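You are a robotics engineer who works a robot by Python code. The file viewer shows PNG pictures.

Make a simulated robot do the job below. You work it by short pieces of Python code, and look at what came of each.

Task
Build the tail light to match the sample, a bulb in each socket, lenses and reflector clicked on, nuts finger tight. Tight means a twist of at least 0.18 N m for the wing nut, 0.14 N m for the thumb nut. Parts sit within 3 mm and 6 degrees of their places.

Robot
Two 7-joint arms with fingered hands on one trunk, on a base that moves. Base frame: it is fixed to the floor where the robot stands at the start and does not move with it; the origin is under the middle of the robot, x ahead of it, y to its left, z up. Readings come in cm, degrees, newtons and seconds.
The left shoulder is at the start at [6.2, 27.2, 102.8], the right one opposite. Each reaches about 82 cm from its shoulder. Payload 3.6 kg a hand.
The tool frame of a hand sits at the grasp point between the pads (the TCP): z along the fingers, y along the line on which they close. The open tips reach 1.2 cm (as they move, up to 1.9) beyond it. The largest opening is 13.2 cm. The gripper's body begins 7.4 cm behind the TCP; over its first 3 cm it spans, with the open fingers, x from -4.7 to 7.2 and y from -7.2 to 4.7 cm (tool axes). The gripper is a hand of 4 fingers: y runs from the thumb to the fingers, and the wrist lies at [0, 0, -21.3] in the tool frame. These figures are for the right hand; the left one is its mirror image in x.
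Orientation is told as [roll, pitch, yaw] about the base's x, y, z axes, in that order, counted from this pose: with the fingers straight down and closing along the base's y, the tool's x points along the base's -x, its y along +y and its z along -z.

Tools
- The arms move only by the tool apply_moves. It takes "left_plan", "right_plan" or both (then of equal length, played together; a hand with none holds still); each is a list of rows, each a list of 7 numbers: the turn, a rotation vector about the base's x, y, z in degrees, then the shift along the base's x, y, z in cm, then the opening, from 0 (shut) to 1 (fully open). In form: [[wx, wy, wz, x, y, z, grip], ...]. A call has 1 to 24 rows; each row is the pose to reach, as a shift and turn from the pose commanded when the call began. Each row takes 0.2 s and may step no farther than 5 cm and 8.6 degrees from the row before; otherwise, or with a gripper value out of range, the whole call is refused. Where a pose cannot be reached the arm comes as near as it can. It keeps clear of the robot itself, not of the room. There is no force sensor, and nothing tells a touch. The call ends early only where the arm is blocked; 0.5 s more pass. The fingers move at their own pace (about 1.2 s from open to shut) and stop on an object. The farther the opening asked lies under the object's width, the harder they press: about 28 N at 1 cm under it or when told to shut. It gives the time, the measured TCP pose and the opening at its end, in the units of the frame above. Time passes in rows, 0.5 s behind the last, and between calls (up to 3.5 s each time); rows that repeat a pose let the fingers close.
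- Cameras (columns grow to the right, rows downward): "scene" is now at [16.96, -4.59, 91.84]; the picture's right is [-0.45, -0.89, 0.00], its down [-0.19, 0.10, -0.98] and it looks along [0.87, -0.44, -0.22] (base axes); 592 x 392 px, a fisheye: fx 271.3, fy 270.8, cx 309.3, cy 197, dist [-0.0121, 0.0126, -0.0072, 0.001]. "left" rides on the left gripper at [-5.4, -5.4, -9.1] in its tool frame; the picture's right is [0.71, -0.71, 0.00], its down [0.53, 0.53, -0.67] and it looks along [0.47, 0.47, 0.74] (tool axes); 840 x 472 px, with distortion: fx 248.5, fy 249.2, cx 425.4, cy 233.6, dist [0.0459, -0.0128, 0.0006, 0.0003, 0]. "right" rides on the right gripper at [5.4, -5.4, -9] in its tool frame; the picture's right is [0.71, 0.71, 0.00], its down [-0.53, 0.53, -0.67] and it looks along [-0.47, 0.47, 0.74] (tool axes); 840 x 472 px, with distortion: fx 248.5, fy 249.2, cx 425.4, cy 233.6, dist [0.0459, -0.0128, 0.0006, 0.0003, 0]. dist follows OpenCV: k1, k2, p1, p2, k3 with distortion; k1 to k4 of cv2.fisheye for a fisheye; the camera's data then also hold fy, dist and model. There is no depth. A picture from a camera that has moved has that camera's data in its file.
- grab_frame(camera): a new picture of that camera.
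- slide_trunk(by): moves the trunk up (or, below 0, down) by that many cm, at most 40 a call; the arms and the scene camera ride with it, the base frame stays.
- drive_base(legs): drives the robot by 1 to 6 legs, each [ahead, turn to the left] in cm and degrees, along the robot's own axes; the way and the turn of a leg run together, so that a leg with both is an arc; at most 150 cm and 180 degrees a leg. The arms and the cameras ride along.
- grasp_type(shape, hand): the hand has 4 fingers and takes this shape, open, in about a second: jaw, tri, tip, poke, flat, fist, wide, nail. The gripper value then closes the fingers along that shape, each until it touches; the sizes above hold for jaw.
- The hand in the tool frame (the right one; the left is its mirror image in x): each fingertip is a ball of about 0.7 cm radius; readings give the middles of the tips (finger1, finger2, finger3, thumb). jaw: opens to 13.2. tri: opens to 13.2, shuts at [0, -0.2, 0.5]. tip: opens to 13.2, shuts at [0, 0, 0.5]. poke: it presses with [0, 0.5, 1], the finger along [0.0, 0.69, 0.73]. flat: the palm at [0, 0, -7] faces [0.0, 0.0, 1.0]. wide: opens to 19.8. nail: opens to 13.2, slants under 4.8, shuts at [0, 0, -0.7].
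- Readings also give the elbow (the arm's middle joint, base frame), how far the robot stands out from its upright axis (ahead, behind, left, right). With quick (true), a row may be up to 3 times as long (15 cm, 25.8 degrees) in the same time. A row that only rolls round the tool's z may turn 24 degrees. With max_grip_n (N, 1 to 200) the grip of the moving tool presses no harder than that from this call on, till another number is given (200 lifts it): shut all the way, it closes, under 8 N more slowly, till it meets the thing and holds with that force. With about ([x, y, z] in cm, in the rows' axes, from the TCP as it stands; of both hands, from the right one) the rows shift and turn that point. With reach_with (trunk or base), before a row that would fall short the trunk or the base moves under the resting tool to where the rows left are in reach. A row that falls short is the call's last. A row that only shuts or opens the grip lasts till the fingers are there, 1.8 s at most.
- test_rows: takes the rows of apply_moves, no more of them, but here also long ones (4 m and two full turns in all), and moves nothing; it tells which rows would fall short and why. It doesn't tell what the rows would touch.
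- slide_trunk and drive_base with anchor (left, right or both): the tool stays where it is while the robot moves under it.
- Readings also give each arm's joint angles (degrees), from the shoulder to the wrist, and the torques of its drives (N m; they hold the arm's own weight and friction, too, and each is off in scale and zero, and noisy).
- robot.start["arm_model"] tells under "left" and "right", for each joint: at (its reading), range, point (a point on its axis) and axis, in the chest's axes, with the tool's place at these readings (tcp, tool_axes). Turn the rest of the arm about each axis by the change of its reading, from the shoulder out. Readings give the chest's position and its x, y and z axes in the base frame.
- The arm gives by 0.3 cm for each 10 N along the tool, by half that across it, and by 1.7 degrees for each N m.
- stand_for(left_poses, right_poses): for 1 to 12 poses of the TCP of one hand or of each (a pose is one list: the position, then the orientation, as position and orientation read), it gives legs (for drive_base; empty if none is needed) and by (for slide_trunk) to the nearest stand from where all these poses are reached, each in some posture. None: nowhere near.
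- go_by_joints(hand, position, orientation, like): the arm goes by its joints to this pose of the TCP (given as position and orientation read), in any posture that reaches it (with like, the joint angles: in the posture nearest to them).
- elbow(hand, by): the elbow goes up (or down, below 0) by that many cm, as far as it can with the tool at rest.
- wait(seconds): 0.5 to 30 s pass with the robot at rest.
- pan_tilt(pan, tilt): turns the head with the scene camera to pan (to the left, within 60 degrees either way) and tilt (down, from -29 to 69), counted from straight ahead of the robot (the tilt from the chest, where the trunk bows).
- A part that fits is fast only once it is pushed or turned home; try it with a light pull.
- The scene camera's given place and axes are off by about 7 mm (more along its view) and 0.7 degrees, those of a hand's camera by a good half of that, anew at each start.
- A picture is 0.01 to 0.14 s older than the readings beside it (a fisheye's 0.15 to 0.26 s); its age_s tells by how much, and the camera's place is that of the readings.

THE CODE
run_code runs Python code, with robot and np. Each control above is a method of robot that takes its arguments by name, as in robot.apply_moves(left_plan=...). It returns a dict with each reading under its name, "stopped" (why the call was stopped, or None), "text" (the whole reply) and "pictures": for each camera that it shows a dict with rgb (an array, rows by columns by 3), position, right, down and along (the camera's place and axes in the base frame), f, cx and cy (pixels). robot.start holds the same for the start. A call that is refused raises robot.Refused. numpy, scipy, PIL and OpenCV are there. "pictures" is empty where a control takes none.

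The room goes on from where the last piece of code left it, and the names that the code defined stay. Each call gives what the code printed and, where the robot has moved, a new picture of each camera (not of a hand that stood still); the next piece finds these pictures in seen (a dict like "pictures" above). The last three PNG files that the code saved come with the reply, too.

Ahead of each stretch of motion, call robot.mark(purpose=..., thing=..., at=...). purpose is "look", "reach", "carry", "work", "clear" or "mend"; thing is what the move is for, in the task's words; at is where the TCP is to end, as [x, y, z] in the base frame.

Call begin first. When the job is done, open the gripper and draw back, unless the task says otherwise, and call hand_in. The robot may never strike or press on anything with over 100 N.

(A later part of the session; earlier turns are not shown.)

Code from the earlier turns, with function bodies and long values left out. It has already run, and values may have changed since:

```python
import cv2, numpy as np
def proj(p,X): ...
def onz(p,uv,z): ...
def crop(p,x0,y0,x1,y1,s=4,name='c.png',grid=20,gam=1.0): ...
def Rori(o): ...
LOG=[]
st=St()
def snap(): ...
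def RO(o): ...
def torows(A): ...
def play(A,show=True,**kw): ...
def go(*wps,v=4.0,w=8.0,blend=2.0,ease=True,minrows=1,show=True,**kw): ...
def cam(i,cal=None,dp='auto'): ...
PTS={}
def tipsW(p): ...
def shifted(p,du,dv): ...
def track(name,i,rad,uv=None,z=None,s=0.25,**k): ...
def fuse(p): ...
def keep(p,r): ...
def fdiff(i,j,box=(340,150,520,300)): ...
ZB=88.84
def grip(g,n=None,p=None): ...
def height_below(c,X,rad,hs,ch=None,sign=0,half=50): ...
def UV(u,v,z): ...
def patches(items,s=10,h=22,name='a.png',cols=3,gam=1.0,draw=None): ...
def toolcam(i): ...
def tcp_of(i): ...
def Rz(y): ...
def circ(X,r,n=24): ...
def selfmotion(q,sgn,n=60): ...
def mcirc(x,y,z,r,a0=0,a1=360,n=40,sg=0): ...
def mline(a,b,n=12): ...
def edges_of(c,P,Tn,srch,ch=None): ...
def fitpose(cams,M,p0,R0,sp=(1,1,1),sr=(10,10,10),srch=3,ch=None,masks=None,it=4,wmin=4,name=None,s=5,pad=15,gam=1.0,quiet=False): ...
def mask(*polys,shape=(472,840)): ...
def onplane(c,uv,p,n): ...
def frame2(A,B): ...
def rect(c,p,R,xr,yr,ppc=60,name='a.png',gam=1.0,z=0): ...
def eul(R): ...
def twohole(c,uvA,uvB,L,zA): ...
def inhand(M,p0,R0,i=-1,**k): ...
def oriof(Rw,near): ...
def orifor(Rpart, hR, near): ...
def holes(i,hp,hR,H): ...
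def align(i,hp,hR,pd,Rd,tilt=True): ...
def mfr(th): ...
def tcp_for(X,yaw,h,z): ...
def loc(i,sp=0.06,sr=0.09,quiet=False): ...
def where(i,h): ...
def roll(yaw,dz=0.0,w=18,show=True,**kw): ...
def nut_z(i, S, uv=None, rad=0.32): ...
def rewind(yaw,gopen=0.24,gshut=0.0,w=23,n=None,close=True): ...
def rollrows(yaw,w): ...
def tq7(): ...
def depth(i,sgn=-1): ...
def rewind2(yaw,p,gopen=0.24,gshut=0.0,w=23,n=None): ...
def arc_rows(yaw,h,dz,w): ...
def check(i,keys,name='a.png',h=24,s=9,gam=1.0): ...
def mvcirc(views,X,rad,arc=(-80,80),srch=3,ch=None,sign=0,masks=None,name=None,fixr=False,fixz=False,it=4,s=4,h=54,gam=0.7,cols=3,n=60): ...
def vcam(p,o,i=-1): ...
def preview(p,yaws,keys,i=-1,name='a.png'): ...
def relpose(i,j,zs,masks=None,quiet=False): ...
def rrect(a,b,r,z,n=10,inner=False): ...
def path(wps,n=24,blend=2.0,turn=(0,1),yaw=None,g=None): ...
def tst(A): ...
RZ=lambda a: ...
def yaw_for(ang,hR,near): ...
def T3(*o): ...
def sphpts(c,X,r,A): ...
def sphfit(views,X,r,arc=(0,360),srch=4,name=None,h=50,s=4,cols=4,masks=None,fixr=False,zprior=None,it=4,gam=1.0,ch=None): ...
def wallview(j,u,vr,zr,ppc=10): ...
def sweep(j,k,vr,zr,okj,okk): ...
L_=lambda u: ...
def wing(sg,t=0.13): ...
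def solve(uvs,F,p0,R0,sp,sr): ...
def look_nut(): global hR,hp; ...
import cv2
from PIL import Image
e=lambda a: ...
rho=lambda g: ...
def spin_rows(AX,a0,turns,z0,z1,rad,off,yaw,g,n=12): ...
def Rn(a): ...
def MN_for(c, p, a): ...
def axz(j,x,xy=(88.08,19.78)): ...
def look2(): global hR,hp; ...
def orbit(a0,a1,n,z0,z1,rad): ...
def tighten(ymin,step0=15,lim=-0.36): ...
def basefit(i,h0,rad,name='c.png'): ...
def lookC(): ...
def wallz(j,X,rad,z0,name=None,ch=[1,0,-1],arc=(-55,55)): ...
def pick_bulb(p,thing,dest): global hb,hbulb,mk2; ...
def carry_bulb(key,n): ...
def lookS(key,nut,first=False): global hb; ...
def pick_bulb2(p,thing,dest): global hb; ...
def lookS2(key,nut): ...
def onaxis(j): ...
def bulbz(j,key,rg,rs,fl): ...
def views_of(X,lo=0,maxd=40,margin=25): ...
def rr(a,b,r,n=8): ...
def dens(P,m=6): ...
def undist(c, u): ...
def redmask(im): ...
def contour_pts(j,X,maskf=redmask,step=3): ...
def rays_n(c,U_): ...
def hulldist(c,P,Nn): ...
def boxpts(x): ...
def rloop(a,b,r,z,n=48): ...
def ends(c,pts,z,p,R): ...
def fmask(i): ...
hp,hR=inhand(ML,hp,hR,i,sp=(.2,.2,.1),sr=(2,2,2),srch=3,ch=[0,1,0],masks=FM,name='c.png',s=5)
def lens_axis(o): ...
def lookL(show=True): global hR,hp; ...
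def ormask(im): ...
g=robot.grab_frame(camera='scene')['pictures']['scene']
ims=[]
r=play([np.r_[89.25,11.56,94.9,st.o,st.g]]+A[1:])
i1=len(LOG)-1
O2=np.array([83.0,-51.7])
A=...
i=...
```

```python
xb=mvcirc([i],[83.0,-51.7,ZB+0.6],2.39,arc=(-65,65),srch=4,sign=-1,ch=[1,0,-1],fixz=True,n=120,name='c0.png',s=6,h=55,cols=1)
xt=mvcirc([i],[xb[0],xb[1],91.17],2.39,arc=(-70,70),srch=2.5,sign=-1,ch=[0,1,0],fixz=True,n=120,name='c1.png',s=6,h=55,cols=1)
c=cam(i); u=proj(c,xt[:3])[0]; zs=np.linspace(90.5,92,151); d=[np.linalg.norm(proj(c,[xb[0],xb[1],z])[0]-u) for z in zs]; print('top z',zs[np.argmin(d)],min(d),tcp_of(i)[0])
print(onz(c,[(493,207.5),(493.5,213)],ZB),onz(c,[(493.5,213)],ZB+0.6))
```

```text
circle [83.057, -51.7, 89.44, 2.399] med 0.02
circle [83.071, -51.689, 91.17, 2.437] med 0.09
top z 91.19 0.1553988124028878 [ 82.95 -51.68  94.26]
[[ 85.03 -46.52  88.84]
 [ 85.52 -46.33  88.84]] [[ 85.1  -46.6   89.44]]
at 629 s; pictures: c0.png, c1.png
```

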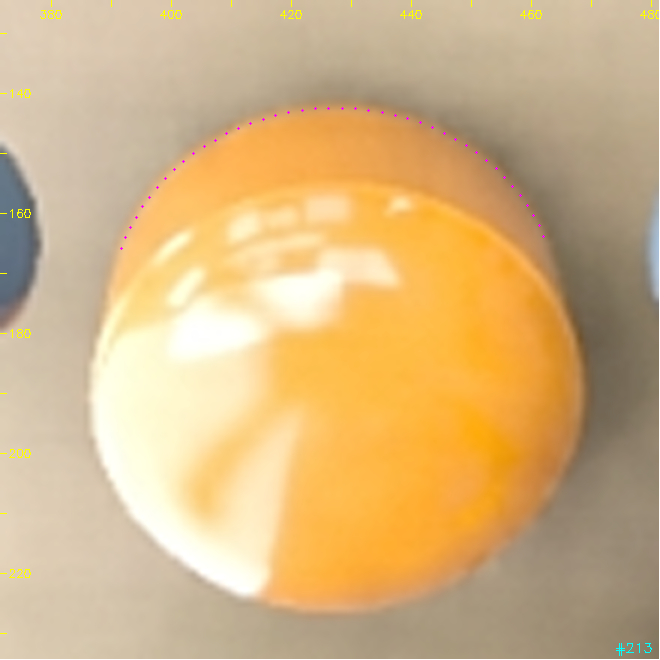

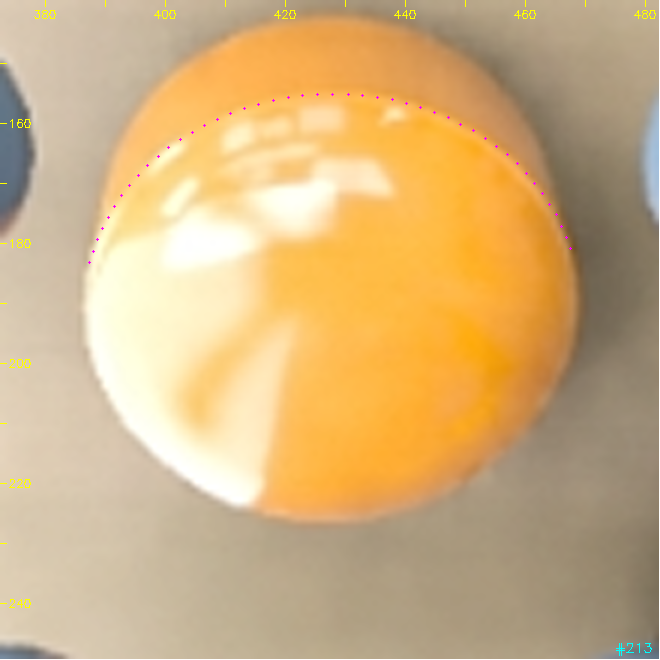

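```python
def dome_sil(cp,h,a=2.42,z0=2.35,n=72):
    q=(cp-[0,0,z0])/[a,a,h]; d=np.linalg.norm(q); n_=q/d; c0=n_/d; r=np.sqrt(1-1/d**2)
    e1=np.cross(n_,[0,0,1.]); e1/=np.linalg.norm(e1); e2=np.cross(n_,e1); t=np.radians(np.arange(0,360,360/n))[:,None]
    P=(c0+r*(np.cos(t)*e1+np.sin(t)*e2))*[a,a,h]; T=(-np.sin(t)*e1+np.cos(t)*e2)*[a,a,h]; T/=np.linalg.norm(T,axis=1,keepdims=True)
    k=P[:,2]>0.03; return np.c_[P+[0,0,z0],T][k]
L0=np.array([xb[0],xb[1],ZB])
for h in (0.7,0.85,1.0,1.15): print(h,proj(c,dome_sil(c['position']-L0,h)[:,:3]+L0)[:,1].max().round(1))
hs=np.linspace(0.5,1.4,91); HD=hs[np.argmin([abs(proj(c,dome_sil(c['position']-L0,h)[:,:3]+L0)[:,1].max()-226.3) for h in hs])]; print('dome',HD)
def lens_model(cp):
    a0=np.arctan2(cp[1],cp[0]); M_=[]
    for t in a0+np.radians(np.linspace(-28,28,15)): M_.append([2.4*np.cos(t),2.4*np.sin(t),0.6,-np.sin(t),np.cos(t),0])
    for t in a0+np.radians(np.linspace(-28,28,9)): M_.append([2.43*np.cos(t),2.43*np.sin(t),2.35,-np.sin(t),np.cos(t),0])
    return np.vstack([M_,dome_sil(cp,HD)])
def pick_lens(L0,dest):
    global hp,hR,MO
    i=len(LOG)-1
    tgt=np.r_[L0[:2]+(st.p-tcp_of(i)[0])[:2]*0.5+[0.02,0.03],90.92]
    robot.mark(purpose="reach",thing="orange lens",at=tgt.round(2).tolist())
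    go((tgt,None,0.49),v=1.0); snap(); j0=len(LOG)-1
    T_,Rt=tcp_of(j0); hp=Rt.T@(L0-T_); hR=np.diag([1.,-1,-1]); MO=lens_model(hR.T@(toolcam(j0)['position']-hp))
    hp,hR=inhand(MO,hp,hR,j0,sp=(.2,.2,.05),sr=(.3,.3,.01),srch=3,ch=[0.5,0,-1])
    if np.linalg.norm(hp[:2])>0.4: print('off centre'); return
    r=play([np.r_[st.p,st.o,0.30]]*2,max_grip_n=20); print(r['left_fingertips'])
    robot.mark(purpose="carry",thing="orange lens",at=dest)
    r=play([np.r_[st.p+[0,0,z],st.o,0.30] for z in (0.4,1.3,2.6,4.0)]); print(r['left_fingertips']); snap(); i=len(LOG)-1
    hp,hR=inhand(MO,hp,hR,i,sp=(.2,.2,.15),sr=(2,2,.01),srch=4,ch=[0.5,0,-1],name='c.png',s=7); print(hR[:,2])
pick_lens(L0,[91.25,-1.9,97.5])
```

```text
0.7 226.7
0.85 227.1
1.0 227.5
1.15 228.1
dome 0.51
t 630.7 pos [83.08, -51.58, 91.09] ori [-0.2, 0.2, -127.2] open 6.48 | cmd [ 83.1  -51.68  90.92] [  0.    0.  232.7] g 0.49 | q [45.4, 33.3, -13.9, 34.6, 38.7, -81.4, 27.6] tq [11.71, 9.12, 3.74, 5.05, 0.07, 0.03, -0.08] | img 213 
img 214
fit p [-0.02, 0.169, 2.261] dp [0.06 0.13 0.02] drot [-0.2  0.  -0. ] sd [0.02 0.02 0.02 0.27 0.25 0.01] n 56 inl 0.77
t 632.0 pos [83.11, -51.56, 91.08] ori [-0.2, 0.2, -127.2] open 4.52 | cmd [ 83.1  -51.68  90.92] [  0.    0.  232.7] g 0.3 | q [45.4, 33.4, -13.9, 34.5, 38.8, -81.4, 27.5] tq [12.23, 8.38, 3.52, 5.11, 0.03, 0.02, -0.03] | img 214 
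[[-2.69, 0.06, 0.34], [0.02, 2.57, 0.41], [2.75, -0.02, 0.45], [0.02, -2.74, 0.38]]
t 633.3 pos [83.15, -51.63, 95.03] ori [-0.1, 0.2, -127.2] open 4.42 | cmd [ 83.1  -51.68  94.92] [  0.    0.  232.7] g 0.3 | q [43.5, 36.3, -12.6, 45.4, 39.5, -89.4, 31.2] tq [11.7, 9.31, 4.55, 5.18, 0.13, 0.01, -0.09] | img 214 
[[-2.69, 0.06, 0.34], [0.02, 2.57, 0.41], [2.75, -0.02, 0.45], [0.02, -2.66, 0.53]]
img 215
fit p [0.01, 0.104, 2.075] dp [ 0.03 -0.07 -0.19] drot [-2.7 -0.4  0. ] sd [0.02 0.02 0.02 0.52 0.49 0.01] n 56 inl 0.91
[ 0.01 -0.05 -1.  ]
at 633 s; pictures: scene, left, c.png
```

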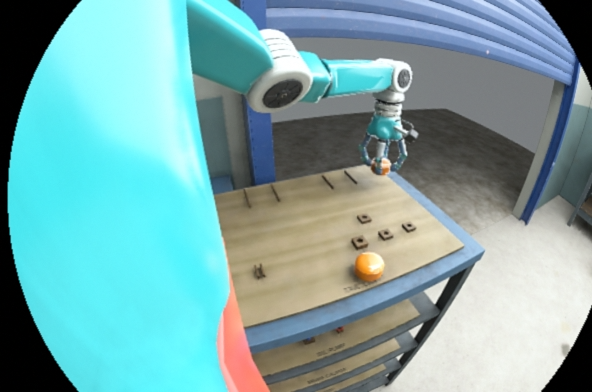

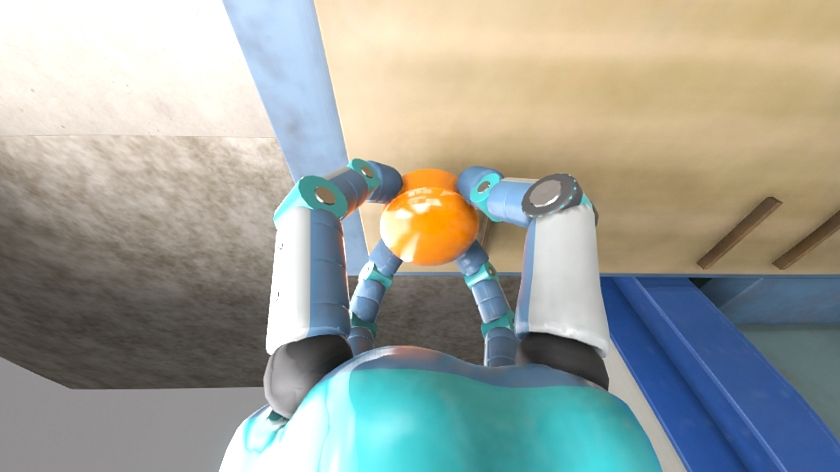

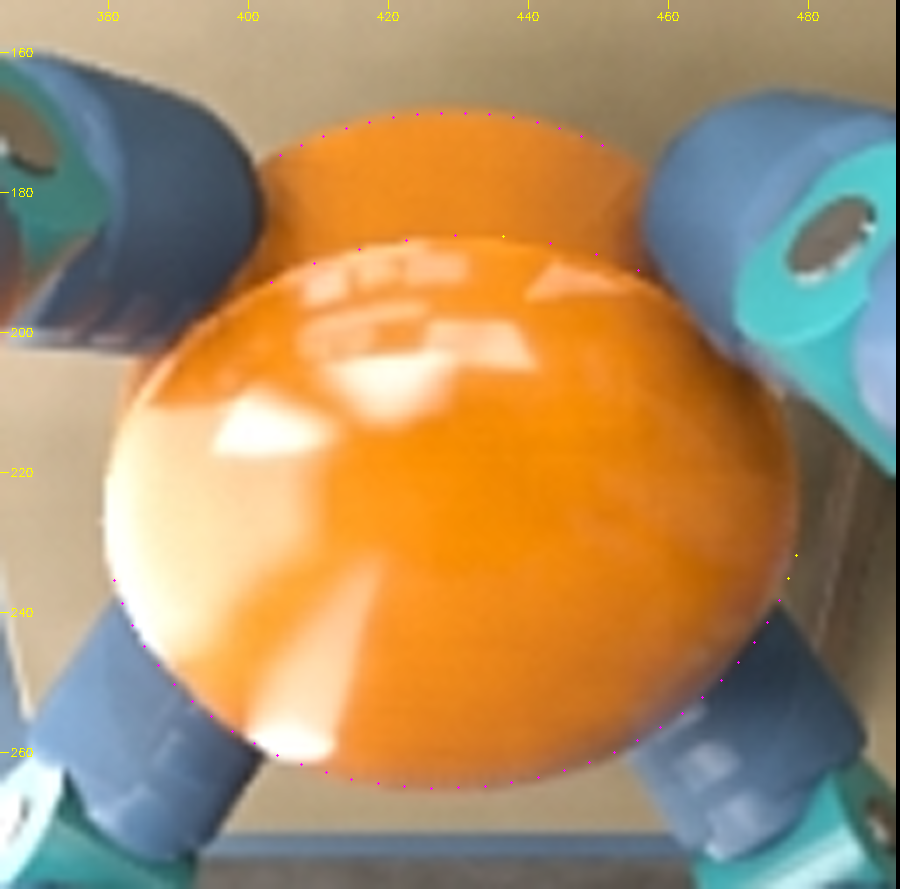

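```python
def snapmodel(j,M_,p,R,ch,srch=2.5):
    # move each model point (in its own height) onto the edge seen in picture j
    tc=toolcam(j); P=M_[:,:3]@R.T+p; Q,nn,W=edges_of(tc,P,M_[:,3:]@R.T,srch,ch); d=((Q-proj(tc,P))*nn).sum(1); return d,W
T_,Rt=tcp_of(214); p0=Rt.T@(L0-T_); R0=np.diag([1.,-1,-1])
for ch in ([0,1,0],[0.3,0.6,0.1],[1,0,-1],[0,0,1]):
    print(ch)
    a,Ra=inhand(MO,[-0.02,0.15,2.25],R0,214,sp=(.2,.2,.02),sr=(.1,.1,.01),srch=2.5,ch=ch)
    d,W=snapmodel(214,MO,a,Ra,ch,1.5); print(np.round([np.median(d[:15]),np.median(d[15:24]),np.median(d[24:])],2),np.round([np.median(W[:15]),np.median(W[15:24]),np.median(W[24:])]))
    b,Rb=inhand(MO,hp,R0,215,sp=(.2,.2,.2),sr=(3,3,.01),srch=3,ch=ch); print(Rb[:,2].round(3))
crop(cam(214),370,150,490,280,s=7,name='c.png')
```

```text
[0, 1, 0]
fit p [-0.029, 0.109, 2.22] dp [-0.01 -0.04 -0.03] drot [-0.  0.  0.] sd [0.01 0.01 0.01 0.1  0.1  0.01] n 53 inl 0.91
[-0.1  0.  -0.6] [15. 28. 16.]
fit p [0.107, 0.137, 2.133] dp [0.1  0.03 0.06] drot [-2.   1.4  0. ] sd [0.04 0.04 0.04 0.56 0.53 0.01] n 49 inl 0.84
[-0.02 -0.04 -1.  ]
[0.3, 0.6, 0.1]
fit p [-0.031, 0.108, 2.22] dp [-0.01 -0.04 -0.03] drot [-0.  0.  0.] sd [0.01 0.01 0.01 0.1  0.1  0.01] n 47 inl 0.87
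[-0.1  0.  -0.9] [19. 26. 19.]
fit p [0.041, 0.061, 2.061] dp [ 0.03 -0.04 -0.01] drot [-1.3  0.9  0. ] sd [0.03 0.03 0.03 0.54 0.48 0.01] n 53 inl 0.79
[-0.01 -0.02 -1.  ]
[1, 0, -1]
fit p [-0.023, 0.116, 2.237] dp [-0.   -0.03 -0.01] drot [-0.  0.  0.] sd [0.01 0.01 0.01 0.1  0.1  0.01] n 59 inl 0.80
[-0.1 -0.1 -0.1] [34. 24. 21.]
fit p [0.002, 0.109, 2.137] dp [-0.01  0.01  0.06] drot [-2.1 -0.7  0. ] sd [0.02 0.02 0.02 0.47 0.42 0.01] n 58 inl 0.91
[ 0.01 -0.04 -1.  ]
[0, 0, 1]
fit p [0.01, 0.152, 2.248] dp [ 0.03  0.   -0.  ] drot [-0.  0.  0.] sd [0.01 0.01 0.01 0.1  0.1  0.01] n 59 inl 0.83
[ 0.3 -0.6  0. ] [ 8. 23. 19.]
fit p [0.044, 0.079, 2.06] dp [ 0.03 -0.02 -0.01] drot [-1.5  0.8  0. ] sd [0.02 0.02 0.02 0.58 0.45 0.01] n 57 inl 0.86
[-0.01 -0.03 -1.  ]
at 633 s; pictures: c.png
```

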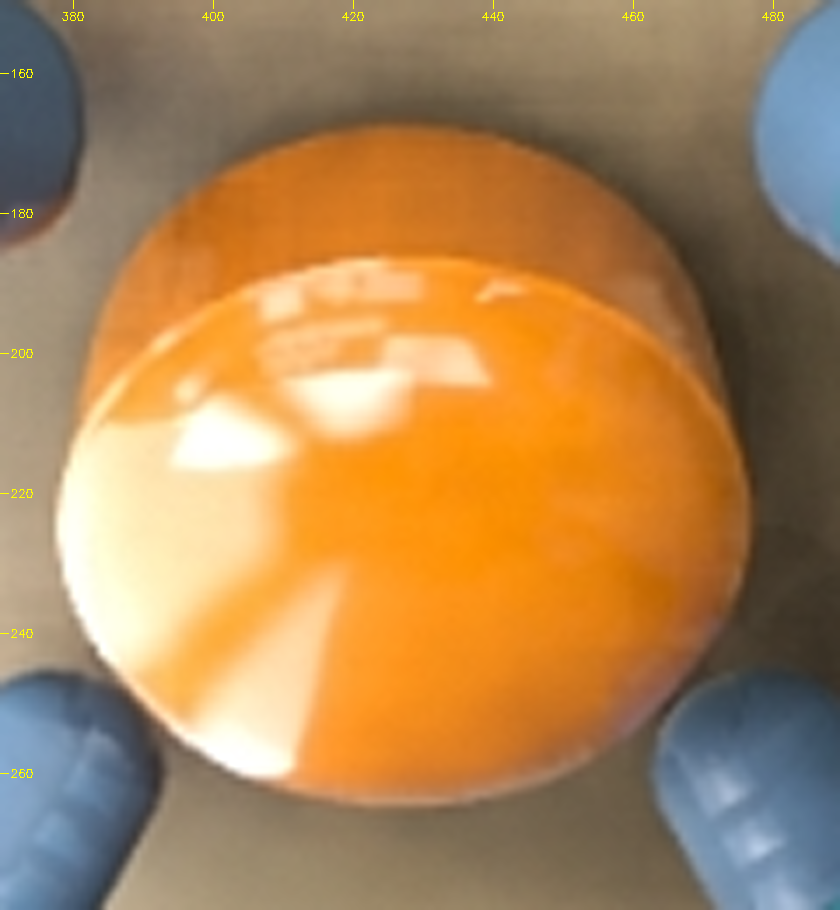

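```python
hp=np.array([0.05,0.055,2.2]); hR=np.diag([1.,-1,-1])
def carry_lens(key,n):
    T=np.r_[PTS[key][:2],93.75]-Rori([0,0,232.7])@hp; print(T)
    d=(T-st.p)*[1,1,0]; d/=np.linalg.norm(d)
    A=path([(np.r_[(st.p+5*d)[:2],98.5],st.g),(np.r_[(T-4*d)[:2],99.6],st.g),([T[0],T[1],98.9],st.g),(T,st.g)],n=n,blend=1.6,turn=(0,-2),yaw=232.7)
    print(np.array(A)[-5:,:3].round(2))
    if tst(A):
        robot.mark(purpose="carry",thing="orange lens",at=T.round(2).tolist())
        r=play(A); print(r['left_fingertips']); snap(); return len(LOG)-1
def lookO(key,nut):
    global hp,hR
    i=len(LOG)-1
    track(nut,i,0.33,sign=1,srch=5,ch=[1,0,0],s=0.3); loc(i)
    hp,hR=inhand(MO,hp,hR,i,sp=(.1,.1,.08),sr=(.6,.6,.01),srch=2.5,ch=[1,0,-1],name='c0.png',s=5)
    b=where(i,hp); print('lens',b,'up',(tcp_of(i)[1]@hR)[:,2].round(3),'err',(np.r_[PTS[key][:2],93.02]-b).round(2))
    crop(cam(i),370,130,490,220,s=9,name='c.png',gam=0.7); return np.r_[PTS[key][:2],93.02]-b
i=carry_lens('soR',20); err=lookO('soR','nR')
```

```text
[91.16 -1.92 95.95]
rows 20 max step 2.9 cm 0.0 deg
[[90.21 -7.76 99.55]
 [90.68 -4.89 99.42]
 [91.09 -2.37 98.64]
 [91.16 -1.92 96.97]
 [91.16 -1.92 95.95]]
every row is in reach
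t 637.7 pos [91.18, -1.76, 95.97] ori [-0.2, 0.2, -127.4] open 4.42 | cmd [91.16 -1.92 95.95] [  0.    0.  232.7] g 0.3 | q [-39.3, 48.7, 39.3, 93.5, 61.3, -88.1, 3.4] tq [-2.9, 11.1, 7.9, 3.77, -0.03, 0.07, 0.02] | img 215 
[[-2.69, 0.06, 0.34], [0.02, 2.57, 0.41], [2.75, -0.02, 0.45], [0.03, -2.71, 0.39]]
img 216
nR 216 [605.31  72.57] [84.41  5.35 91.92] r 0.334 e 0.10
loc 216 [ 0.02  0.    0.   -0.    0.01  0.01] res [0.] tcp [91.16 -1.84 95.97]
fit p [0.01, 0.073, 2.133] dp [-0.04  0.02 -0.07] drot [-0.8  0.1  0. ] sd [0.02 0.02 0.02 0.35 0.38 0.01] n 58 inl 0.98
lens [91.22 -1.87 93.84] up [-0.01  0.    1.  ] err [ 0.01 -0.05 -0.82]
at 638 s; pictures: scene, left, c0.png, c.png
```

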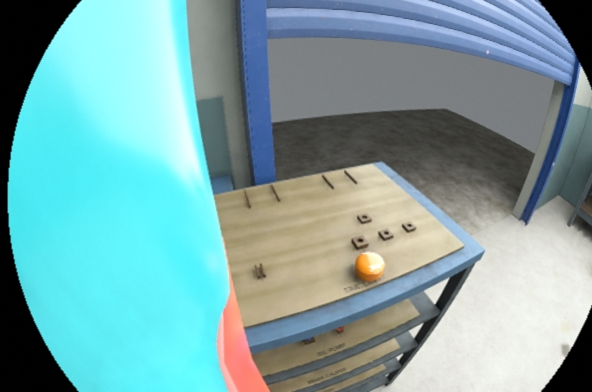

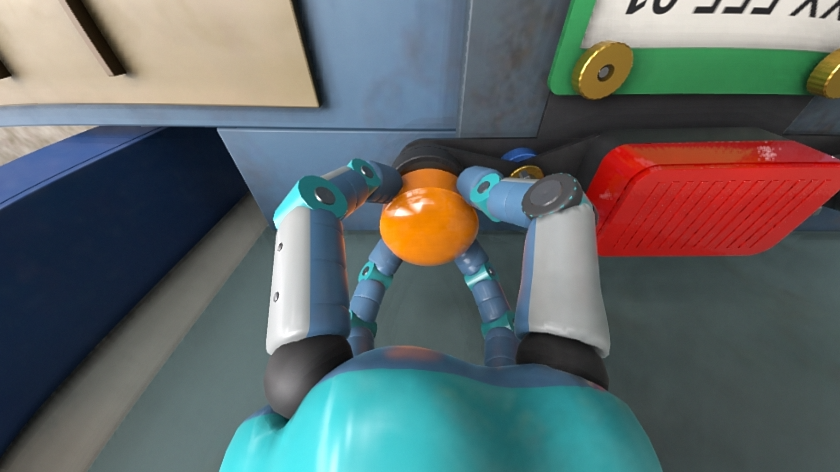

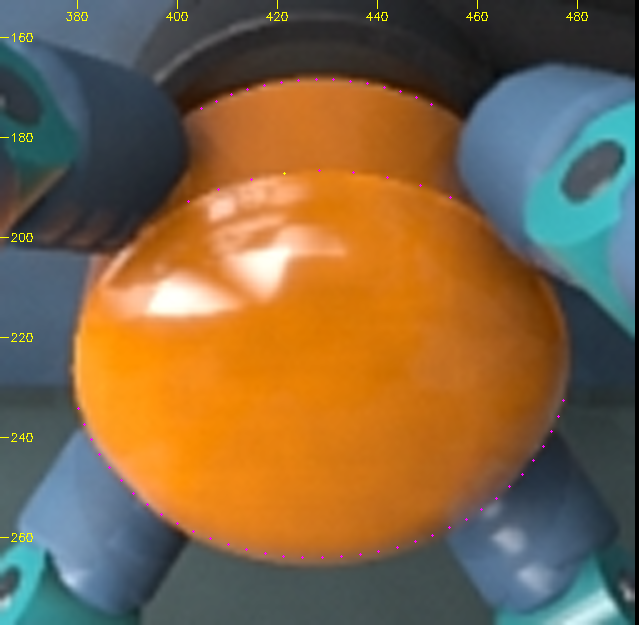

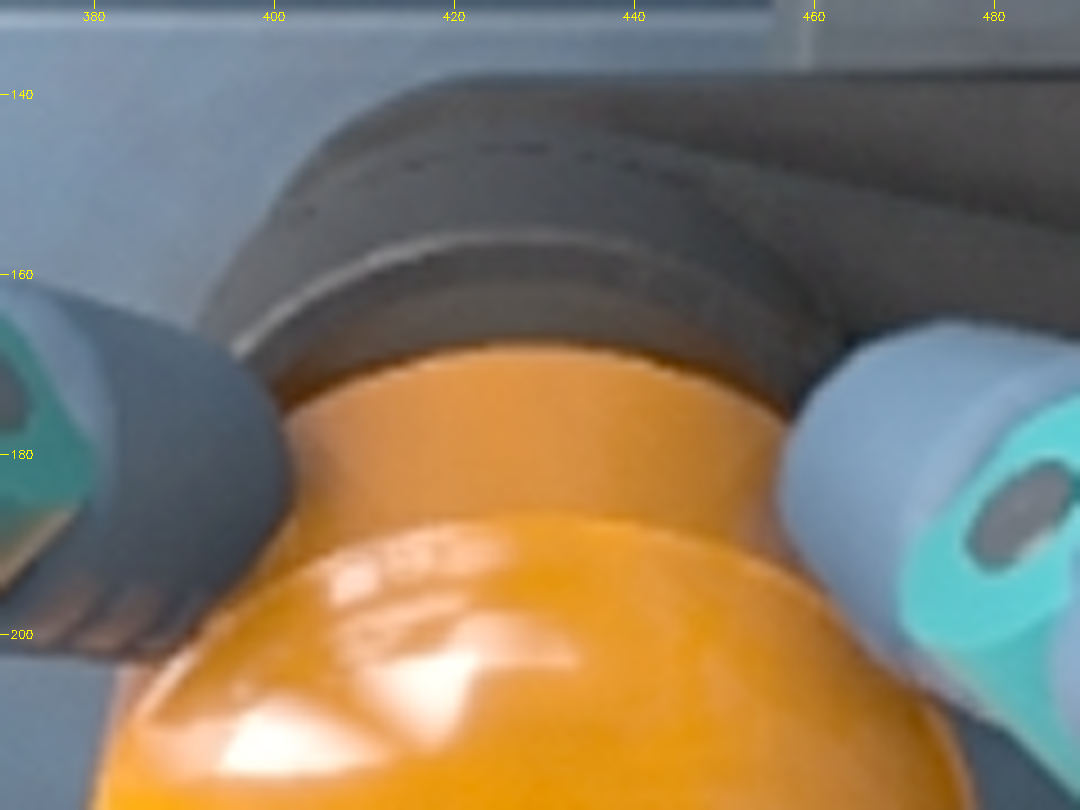

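```python
c=cam(i)
xr=mvcirc([i],np.r_[PTS['soR'][:2],93.02],2.08,arc=(-35,35),srch=2,sign=0,fixz=True,fixr=True,n=200)
p=st.p[:2]+[-0.01,-0.035]
r=play([np.r_[p,z,st.o,st.g] for z in (95.7,95.42,95.25,95.13,95.02,94.9,94.8)]); snap(); err=lookO('soR','nR'); print(r['left_fingertips'])
```

```text
circle [91.175, -1.877, 93.02, 2.08] med 0.06
t 639.3 pos [91.2, -1.84, 94.87] ori [-0.2, 0.3, -127.3] open 4.42 | cmd [91.15 -1.96 94.8 ] [  0.    0.  232.7] g 0.3 | q [-38.5, 48.3, 38.0, 92.0, 60.4, -86.9, 2.9] tq [-2.53, 11.32, 7.86, 3.44, -0.03, 0.08, -0.06] | img 216 
img 217
nR 217 [620.3   76.39] [84.39  5.29 91.92] r 0.333 e 0.10
loc 217 [ 0.03  0.04  0.03 -0.03  0.02  0.01] res [0.1] tcp [91.21 -1.84 94.87]
fit p [0.002, 0.079, 2.122] dp [-0.01  0.01 -0.01] drot [-0.3 -0.1  0. ] sd [0.02 0.02 0.02 0.35 0.38 0.01] n 58 inl 0.93
lens [91.28 -1.88 92.75] up [-0.02  0.01  1.  ] err [-0.04 -0.04  0.27]
[[-2.69, 0.06, 0.34], [0.02, 2.57, 0.41], [2.75, -0.02, 0.45], [0.03, -2.71, 0.39]]
at 639 s; pictures: scene, left, c0.png, c.png
```

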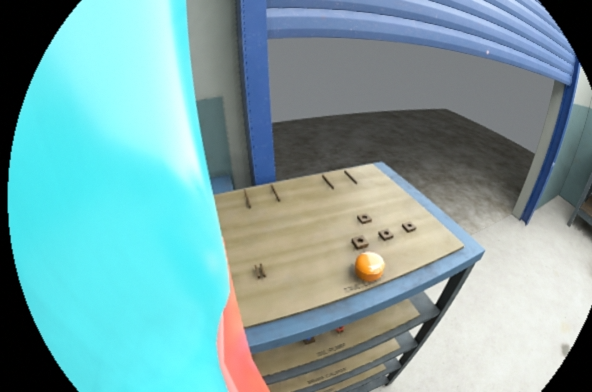

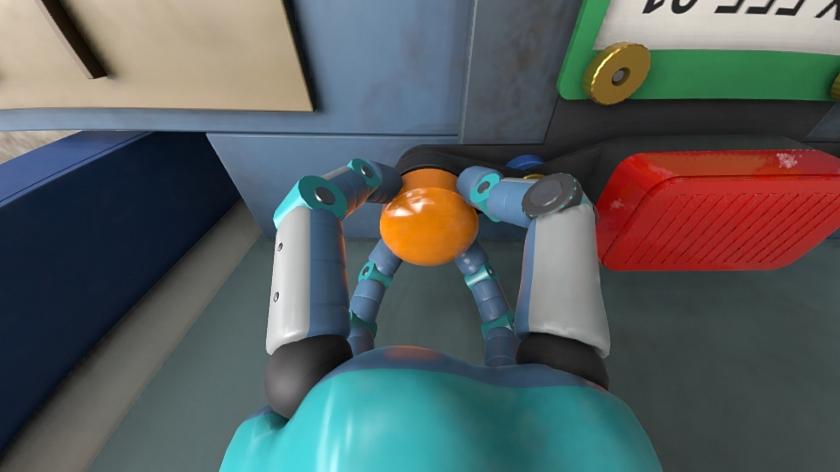

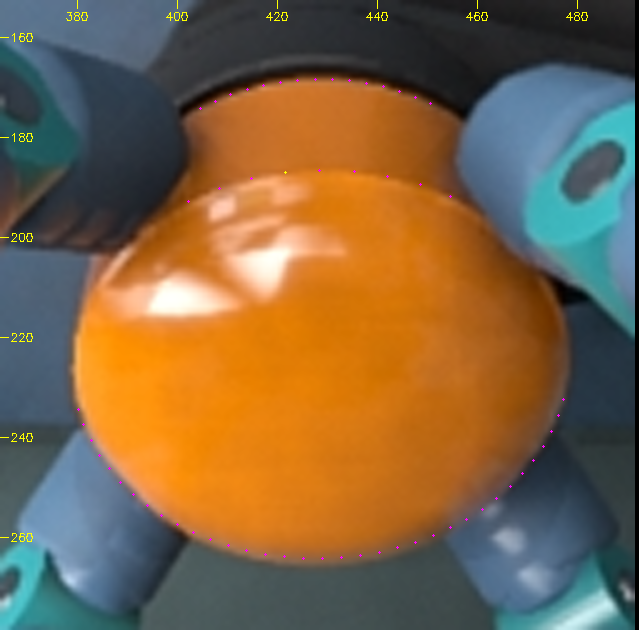

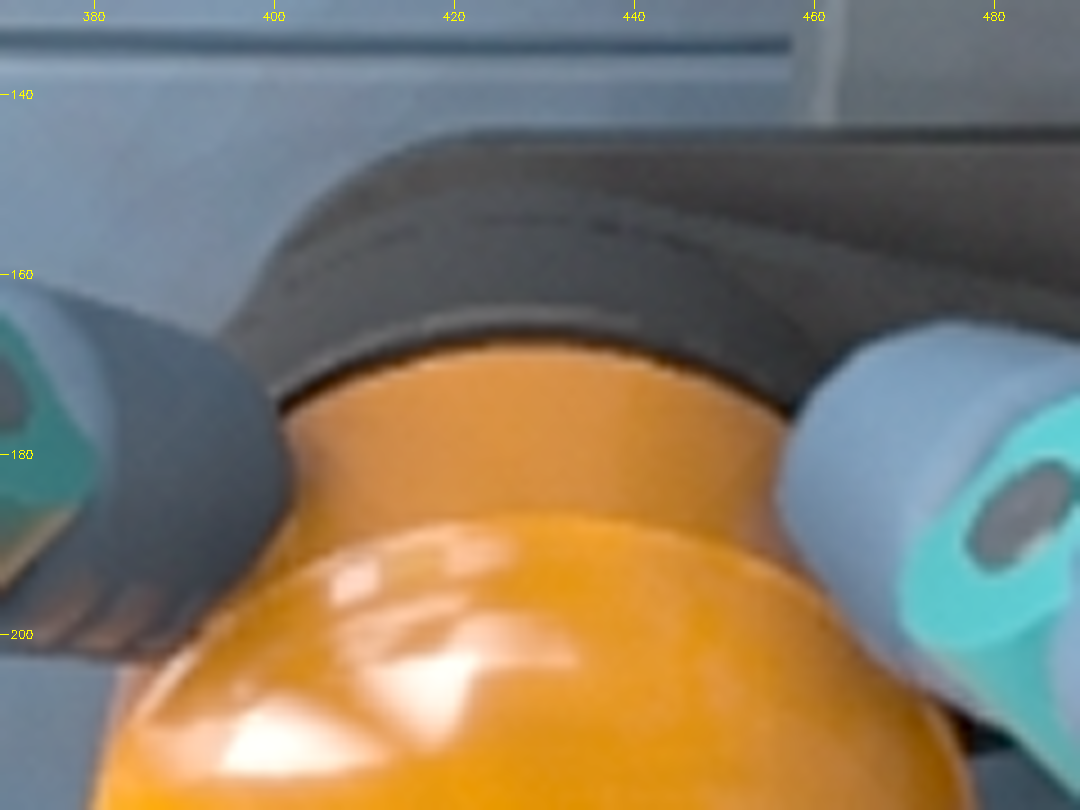

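```python
def press_pull(key,nut,zpress):
    p=st.p[:2].copy()
    robot.mark(purpose="work",thing="orange lens",at=[p[0],p[1],zpress])
    zs=np.linspace(st.p[2],zpress,6)[1:]
    r=play([np.r_[p,z,st.o,st.g] for z in zs]); snap(); e1=lookO(key,nut); zt=tcp_of(len(LOG)-1)[0][2]
    r=play([np.r_[p,z,st.o,st.g] for z in (zt-0.2,zt+0.02,zt+0.17)]); snap(); e2=lookO(key,nut); print(r['left_fingertips']); return e1,e2
e1,e2=press_pull('soR','nR',94.05)
```

```text
t 640.5 pos [91.27, -1.75, 94.48] ori [0.0, 0.4, -127.5] open 4.41 | cmd [91.15 -1.96 94.05] [  0.    0.  232.7] g 0.3 | q [-38.2, 48.0, 37.5, 91.7, 59.9, -86.2, 2.7] tq [-2.65, 8.9, 4.42, 2.54, 0.48, -0.2, -0.08] | img 217 
img 218
nR 218 [627.92  78.92] [84.46  5.5  91.92] r 0.337 e 0.09
loc 218 [-0.02 -0.08 -0.05  0.05 -0.01 -0.  ] res [0.1] tcp [91.19 -1.88 94.42]
fit p [0.022, 0.095, 2.068] dp [ 0.02  0.02 -0.05] drot [-0.  -0.5  0. ] sd [0.02 0.02 0.02 0.35 0.37 0.01] n 59 inl 0.93
lens [91.29 -1.92 92.35] up [-0.01  0.01  1.  ] err [-0.05 -0.    0.67]
t 643.5 pos [91.26, -1.74, 94.51] ori [-0.1, 0.3, -127.5] open 4.43 | cmd [91.15 -1.96 94.59] [  0.    0.  232.7] g 0.3 | q [-38.4, 48.0, 37.7, 91.9, 60.2, -86.4, 2.7] tq [-3.73, 11.72, 8.75, 3.41, 0.02, -0.77, -0.04] | img 218 
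img 219
nR 219 [626.59  79.1 ] [84.46  5.51 91.92] r 0.338 e 0.10
loc 219 [-0.02 -0.09 -0.06  0.05 -0.01 -0.  ] res [0.1] tcp [91.18 -1.89 94.49]
fit p [0.013, 0.109, 2.093] dp [-0.01  0.01  0.02] drot [-0.2 -0.1  0. ] sd [0.02 0.02 0.02 0.35 0.36 0.01] n 58 inl 0.93
lens [91.28 -1.94 92.4 ] up [-0.01  0.02  1.  ] err [-0.04  0.02  0.62]
[[-2.69, 0.06, 0.34], [-0.01, 2.66, 0.46], [2.67, -0.01, 0.56], [0.03, -2.71, 0.39]]
at 644 s; pictures: scene, left, c0.png, c.png
```

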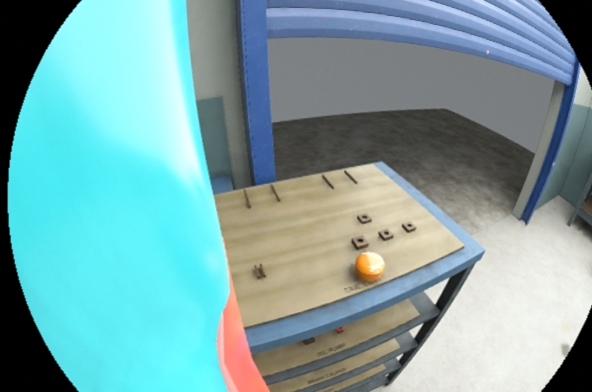

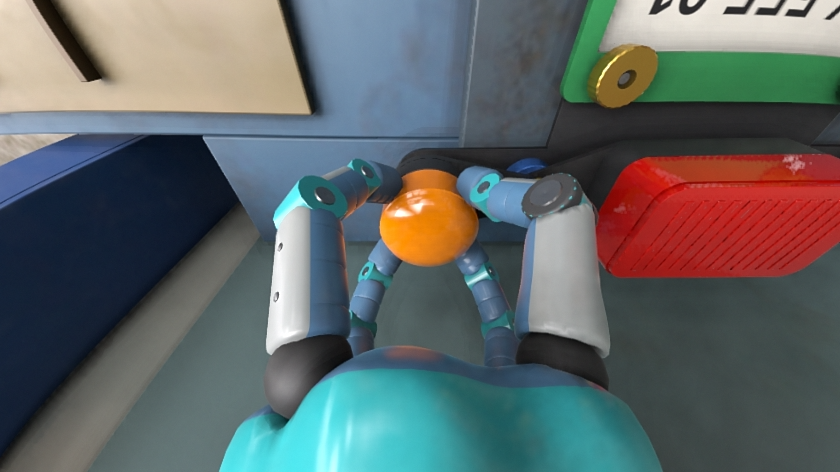

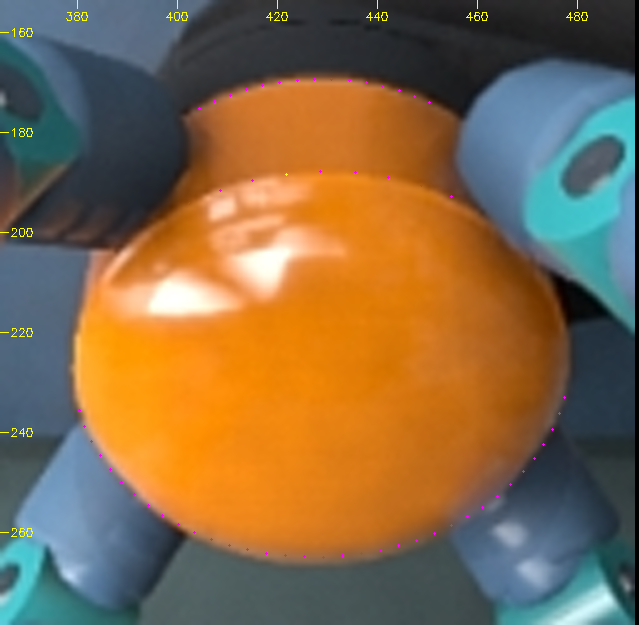

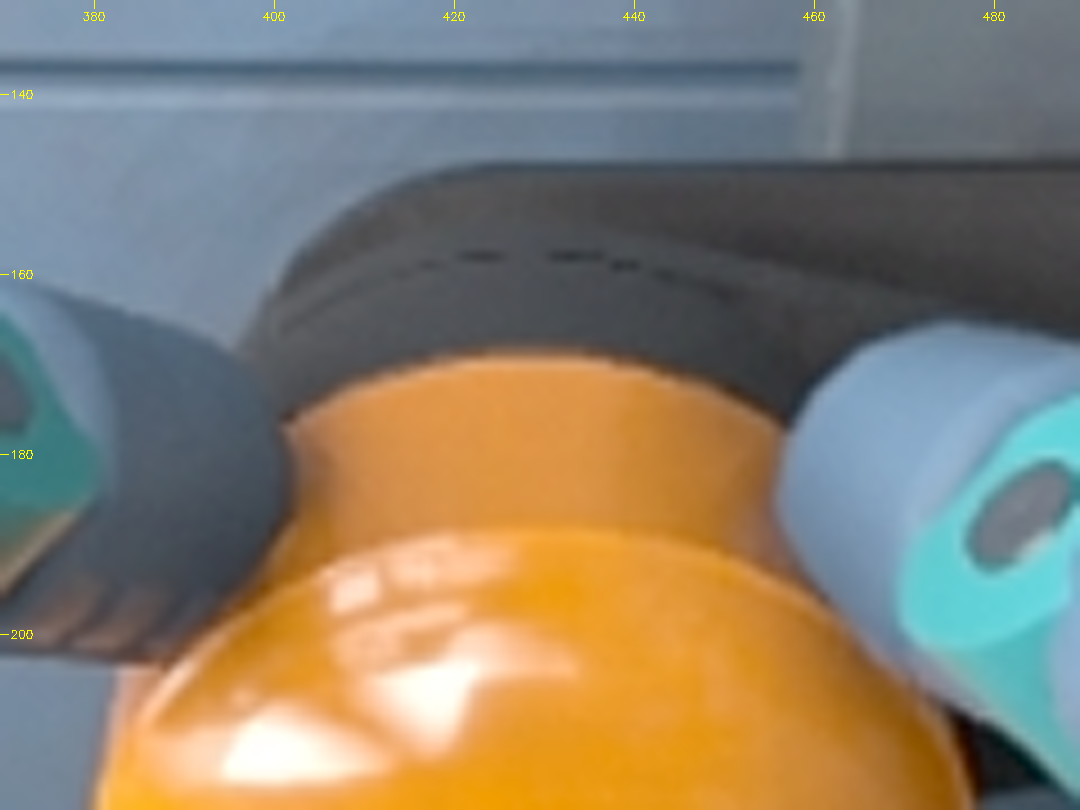

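```python
r=play([np.r_[st.p[:2],z,st.o,st.g] for z in (94.68,94.74)]); snap(); e3=lookO('soR','nR')
```

```text
t 649.3 pos [91.3, -1.94, 94.72] ori [-0.3, 0.1, -127.4] open 4.33 | cmd [91.15 -1.96 94.74] [  0.    0.  232.7] g 0.3 | q [-38.4, 48.2, 37.7, 91.9, 60.3, -86.7, 2.8] tq [-2.75, 13.34, 10.15, 4.1, -0.13, 0.03, 0.01] | img 219 
img 220
nR 220 [623.98  77.99] [84.43  5.38 91.92] r 0.340 e 0.10
loc 220 [ 0.   -0.01 -0.01  0.01  0.    0.  ] res [0.] tcp [91.19 -1.94 94.7 ]
fit p [-0.02, 0.106, 2.21] dp [-0.03 -0.    0.12] drot [-0.2  0.1  0. ] sd [0.02 0.02 0.02 0.35 0.36 0.01] n 58 inl 0.91
lens [91.26 -2.01 92.49] up [-0.01  0.02  1.  ] err [-0.02  0.09  0.53]
at 649 s; pictures: scene, c0.png, c.png
```

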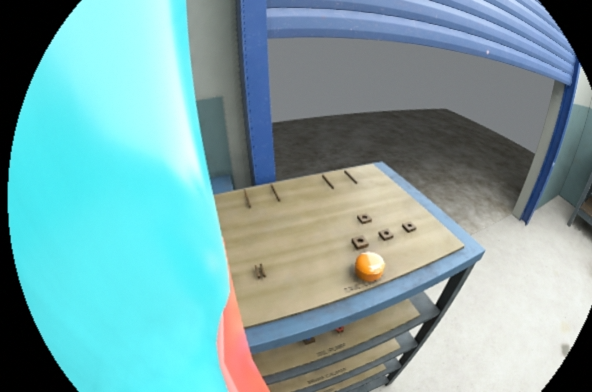

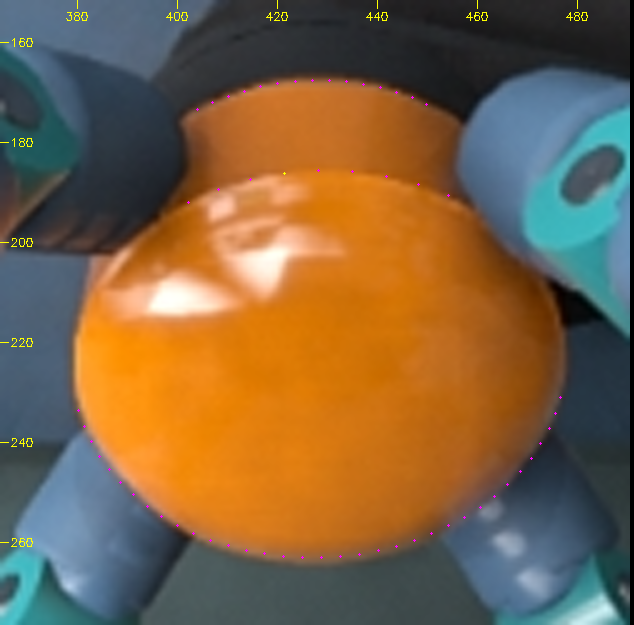

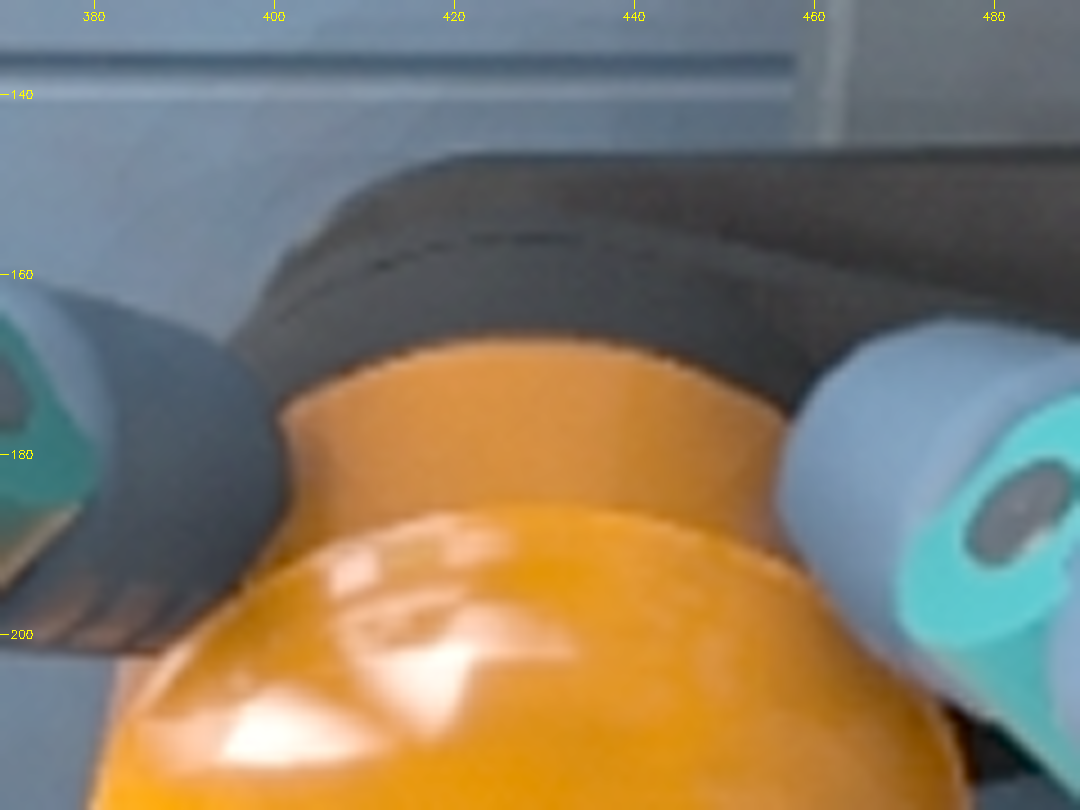

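```python
robot.mark(purpose="clear",thing="orange lens",at=[90.7,-2.6,97.9])
p=st.p[:2]
A=[np.r_[p,94.6,st.o,st.g],np.r_[p,94.6,st.o,0.5],np.r_[p,95.5,st.o,0.5],np.r_[p,96.9,st.o,0.5],np.r_[90.7,-2.6,97.9,st.o,0.52]]
play(A); snap(); i1=len(LOG)-1; Image.fromarray(cam(i1)['rgb']).save('c1.png')
O1=np.array([58.11,-38.15])
A=path([([87,-6.5,98.5],0.52),([61,-35,96.8],0.52),([O1[0],O1[1],95.5],0.52),([O1[0],O1[1],94.2],0.52)],n=17,blend=3,turn=(0,-2),yaw=232.7)
if tst(A):
    robot.mark(purpose="reach",thing="orange lens",at=[58.11,-38.15,94.2])
    play(A); snap(); i=len(LOG)-1
    xb=mvcirc([i],[58.11,-38.15,ZB+0.6],2.4,arc=(-65,65),srch=4,sign=-1,ch=[1,0,-1],fixz=True,n=120,name='c0.png',s=6,h=55,cols=1); print(tcp_of(i)[0])
```

```text
t 652.3 pos [90.74, -2.61, 97.9] ori [-0.2, 0.2, -127.4] open 6.9 | cmd [90.7 -2.6 97.9] [  0.    0.  232.7] g 0.52 | q [-40.3, 49.7, 40.9, 96.7, 62.6, -90.6, 5.9] tq [-2.5, 10.76, 7.79, 3.11, -0.05, 0.11, -0.1] | img 220 
img 221
rows 17 max step 3.2 cm 0.0 deg
every row is in reach
t 656.2 pos [58.2, -38.06, 94.15] ori [0.1, -0.1, -127.3] open 6.9 | cmd [ 58.11 -38.15  94.2 ] [  0.    0.  232.7] g 0.52 | q [18.0, 42.7, -34.7, 115.9, 46.0, -100.4, 84.9] tq [6.16, 5.56, 6.26, 5.23, -0.03, 0.02, -0.01] | img 221 
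img 222
circle [58.044, -38.103, 89.44, 2.383] med 0.09
[ 58.16 -38.11  94.21]
at 656 s; pictures: scene, left, c1.png, c0.png
```

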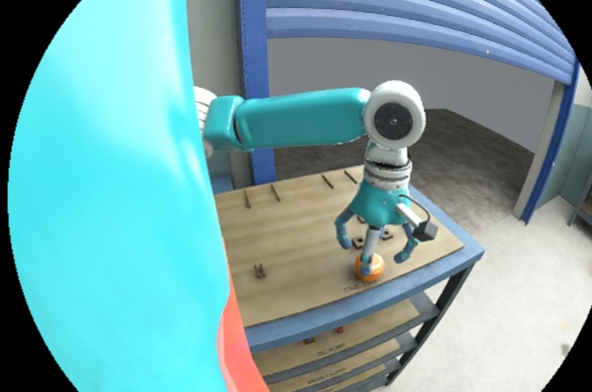

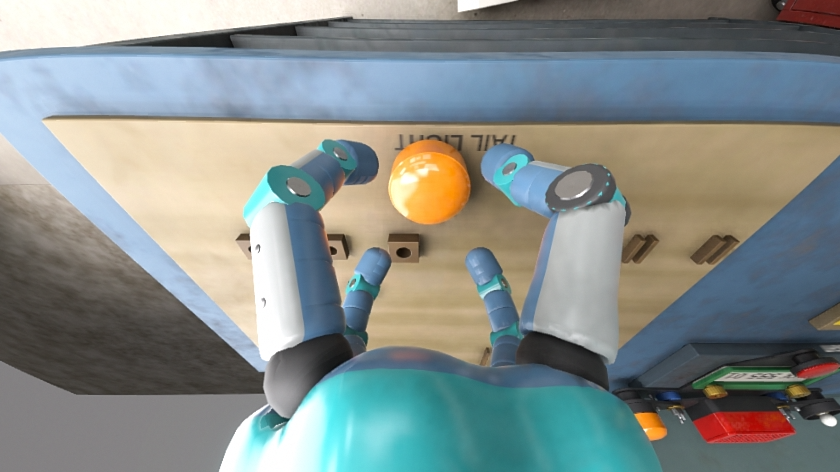

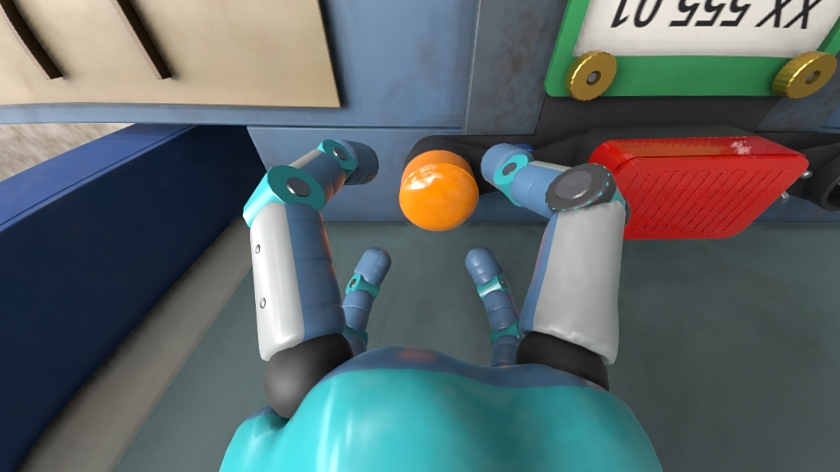

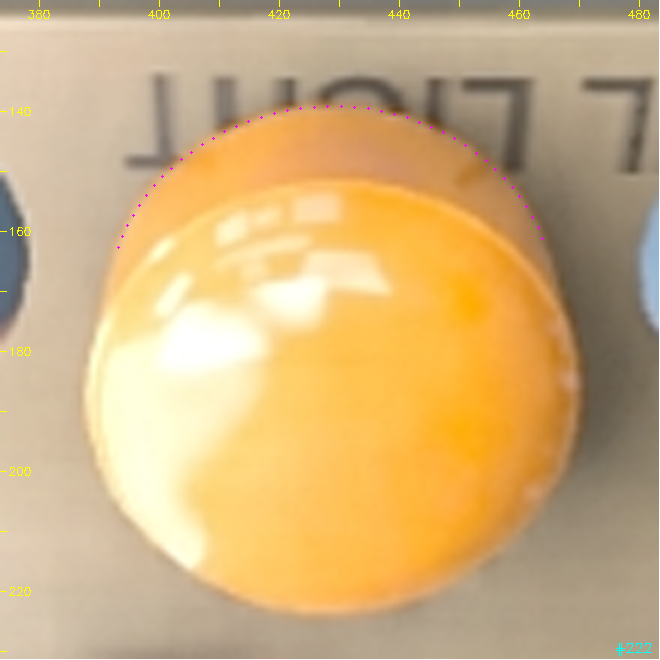

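```python
L0=np.array([xb[0]+0.01,xb[1],ZB]); pick_lens(L0,[87.25,25.75,96.0])
hp,hR=inhand(MO,hp,np.diag([1.,-1,-1]),len(LOG)-1,sp=(.1,.1,.08),sr=(.6,.6,.01),srch=2.5,ch=[1,0,-1])
```

```text
t 657.7 pos [58.09, -38.18, 90.97] ori [0.0, -0.1, -127.4] open 6.52 | cmd [ 58.05 -38.1   90.92] [  0.    0.  232.7] g 0.49 | q [16.4, 41.2, -37.0, 111.4, 42.7, -95.7, 82.9] tq [6.0, 5.91, 6.07, 4.79, -0.04, 0.15, -0.08] | img 222 
img 223
fit p [0.045, 0.051, 2.142] dp [0.   0.09 0.04] drot [ 0.  -0.2 -0. ] sd [0.02 0.02 0.02 0.25 0.26 0.01] n 59 inl 0.81
t 659.0 pos [58.12, -38.17, 90.96] ori [0.1, -0.1, -127.3] open 4.55 | cmd [ 58.05 -38.1   90.92] [  0.    0.  232.7] g 0.3 | q [16.4, 41.2, -37.0, 111.4, 42.7, -95.7, 82.9] tq [6.6, 5.49, 6.28, 5.12, 0.01, 0.07, -0.04] | img 223 
[[-2.73, -0.01, 0.38], [-0.04, 2.75, 0.4], [2.72, 0.0, 0.49], [0.02, -2.69, 0.39]]
t 660.4 pos [58.12, -38.07, 94.99] ori [0.1, -0.1, -127.3] open 4.58 | cmd [ 58.05 -38.1   94.92] [  0.    0.  232.7] g 0.3 | q [18.1, 42.7, -34.0, 116.9, 46.5, -101.7, 85.3] tq [6.22, 6.29, 6.55, 4.92, 0.06, 0.07, -0.07] | img 223 
[[-2.73, -0.01, 0.38], [-0.04, 2.75, 0.4], [2.72, 0.0, 0.49], [0.02, -2.69, 0.39]]
img 224
fit p [0.019, 0.148, 2.147] dp [-0.03  0.1   0.  ] drot [-2.9 -0.8  0. ] sd [0.02 0.02 0.02 0.49 0.49 0.01] n 58 inl 0.84
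[ 0.02 -0.05 -1.  ]
fit p [0.024, 0.094, 2.095] dp [ 0.01 -0.05 -0.05] drot [-1.1  0.1 -0. ] sd [0.02 0.02 0.02 0.35 0.34 0.01] n 58 inl 0.97
at 660 s; pictures: scene, left, c.png
```

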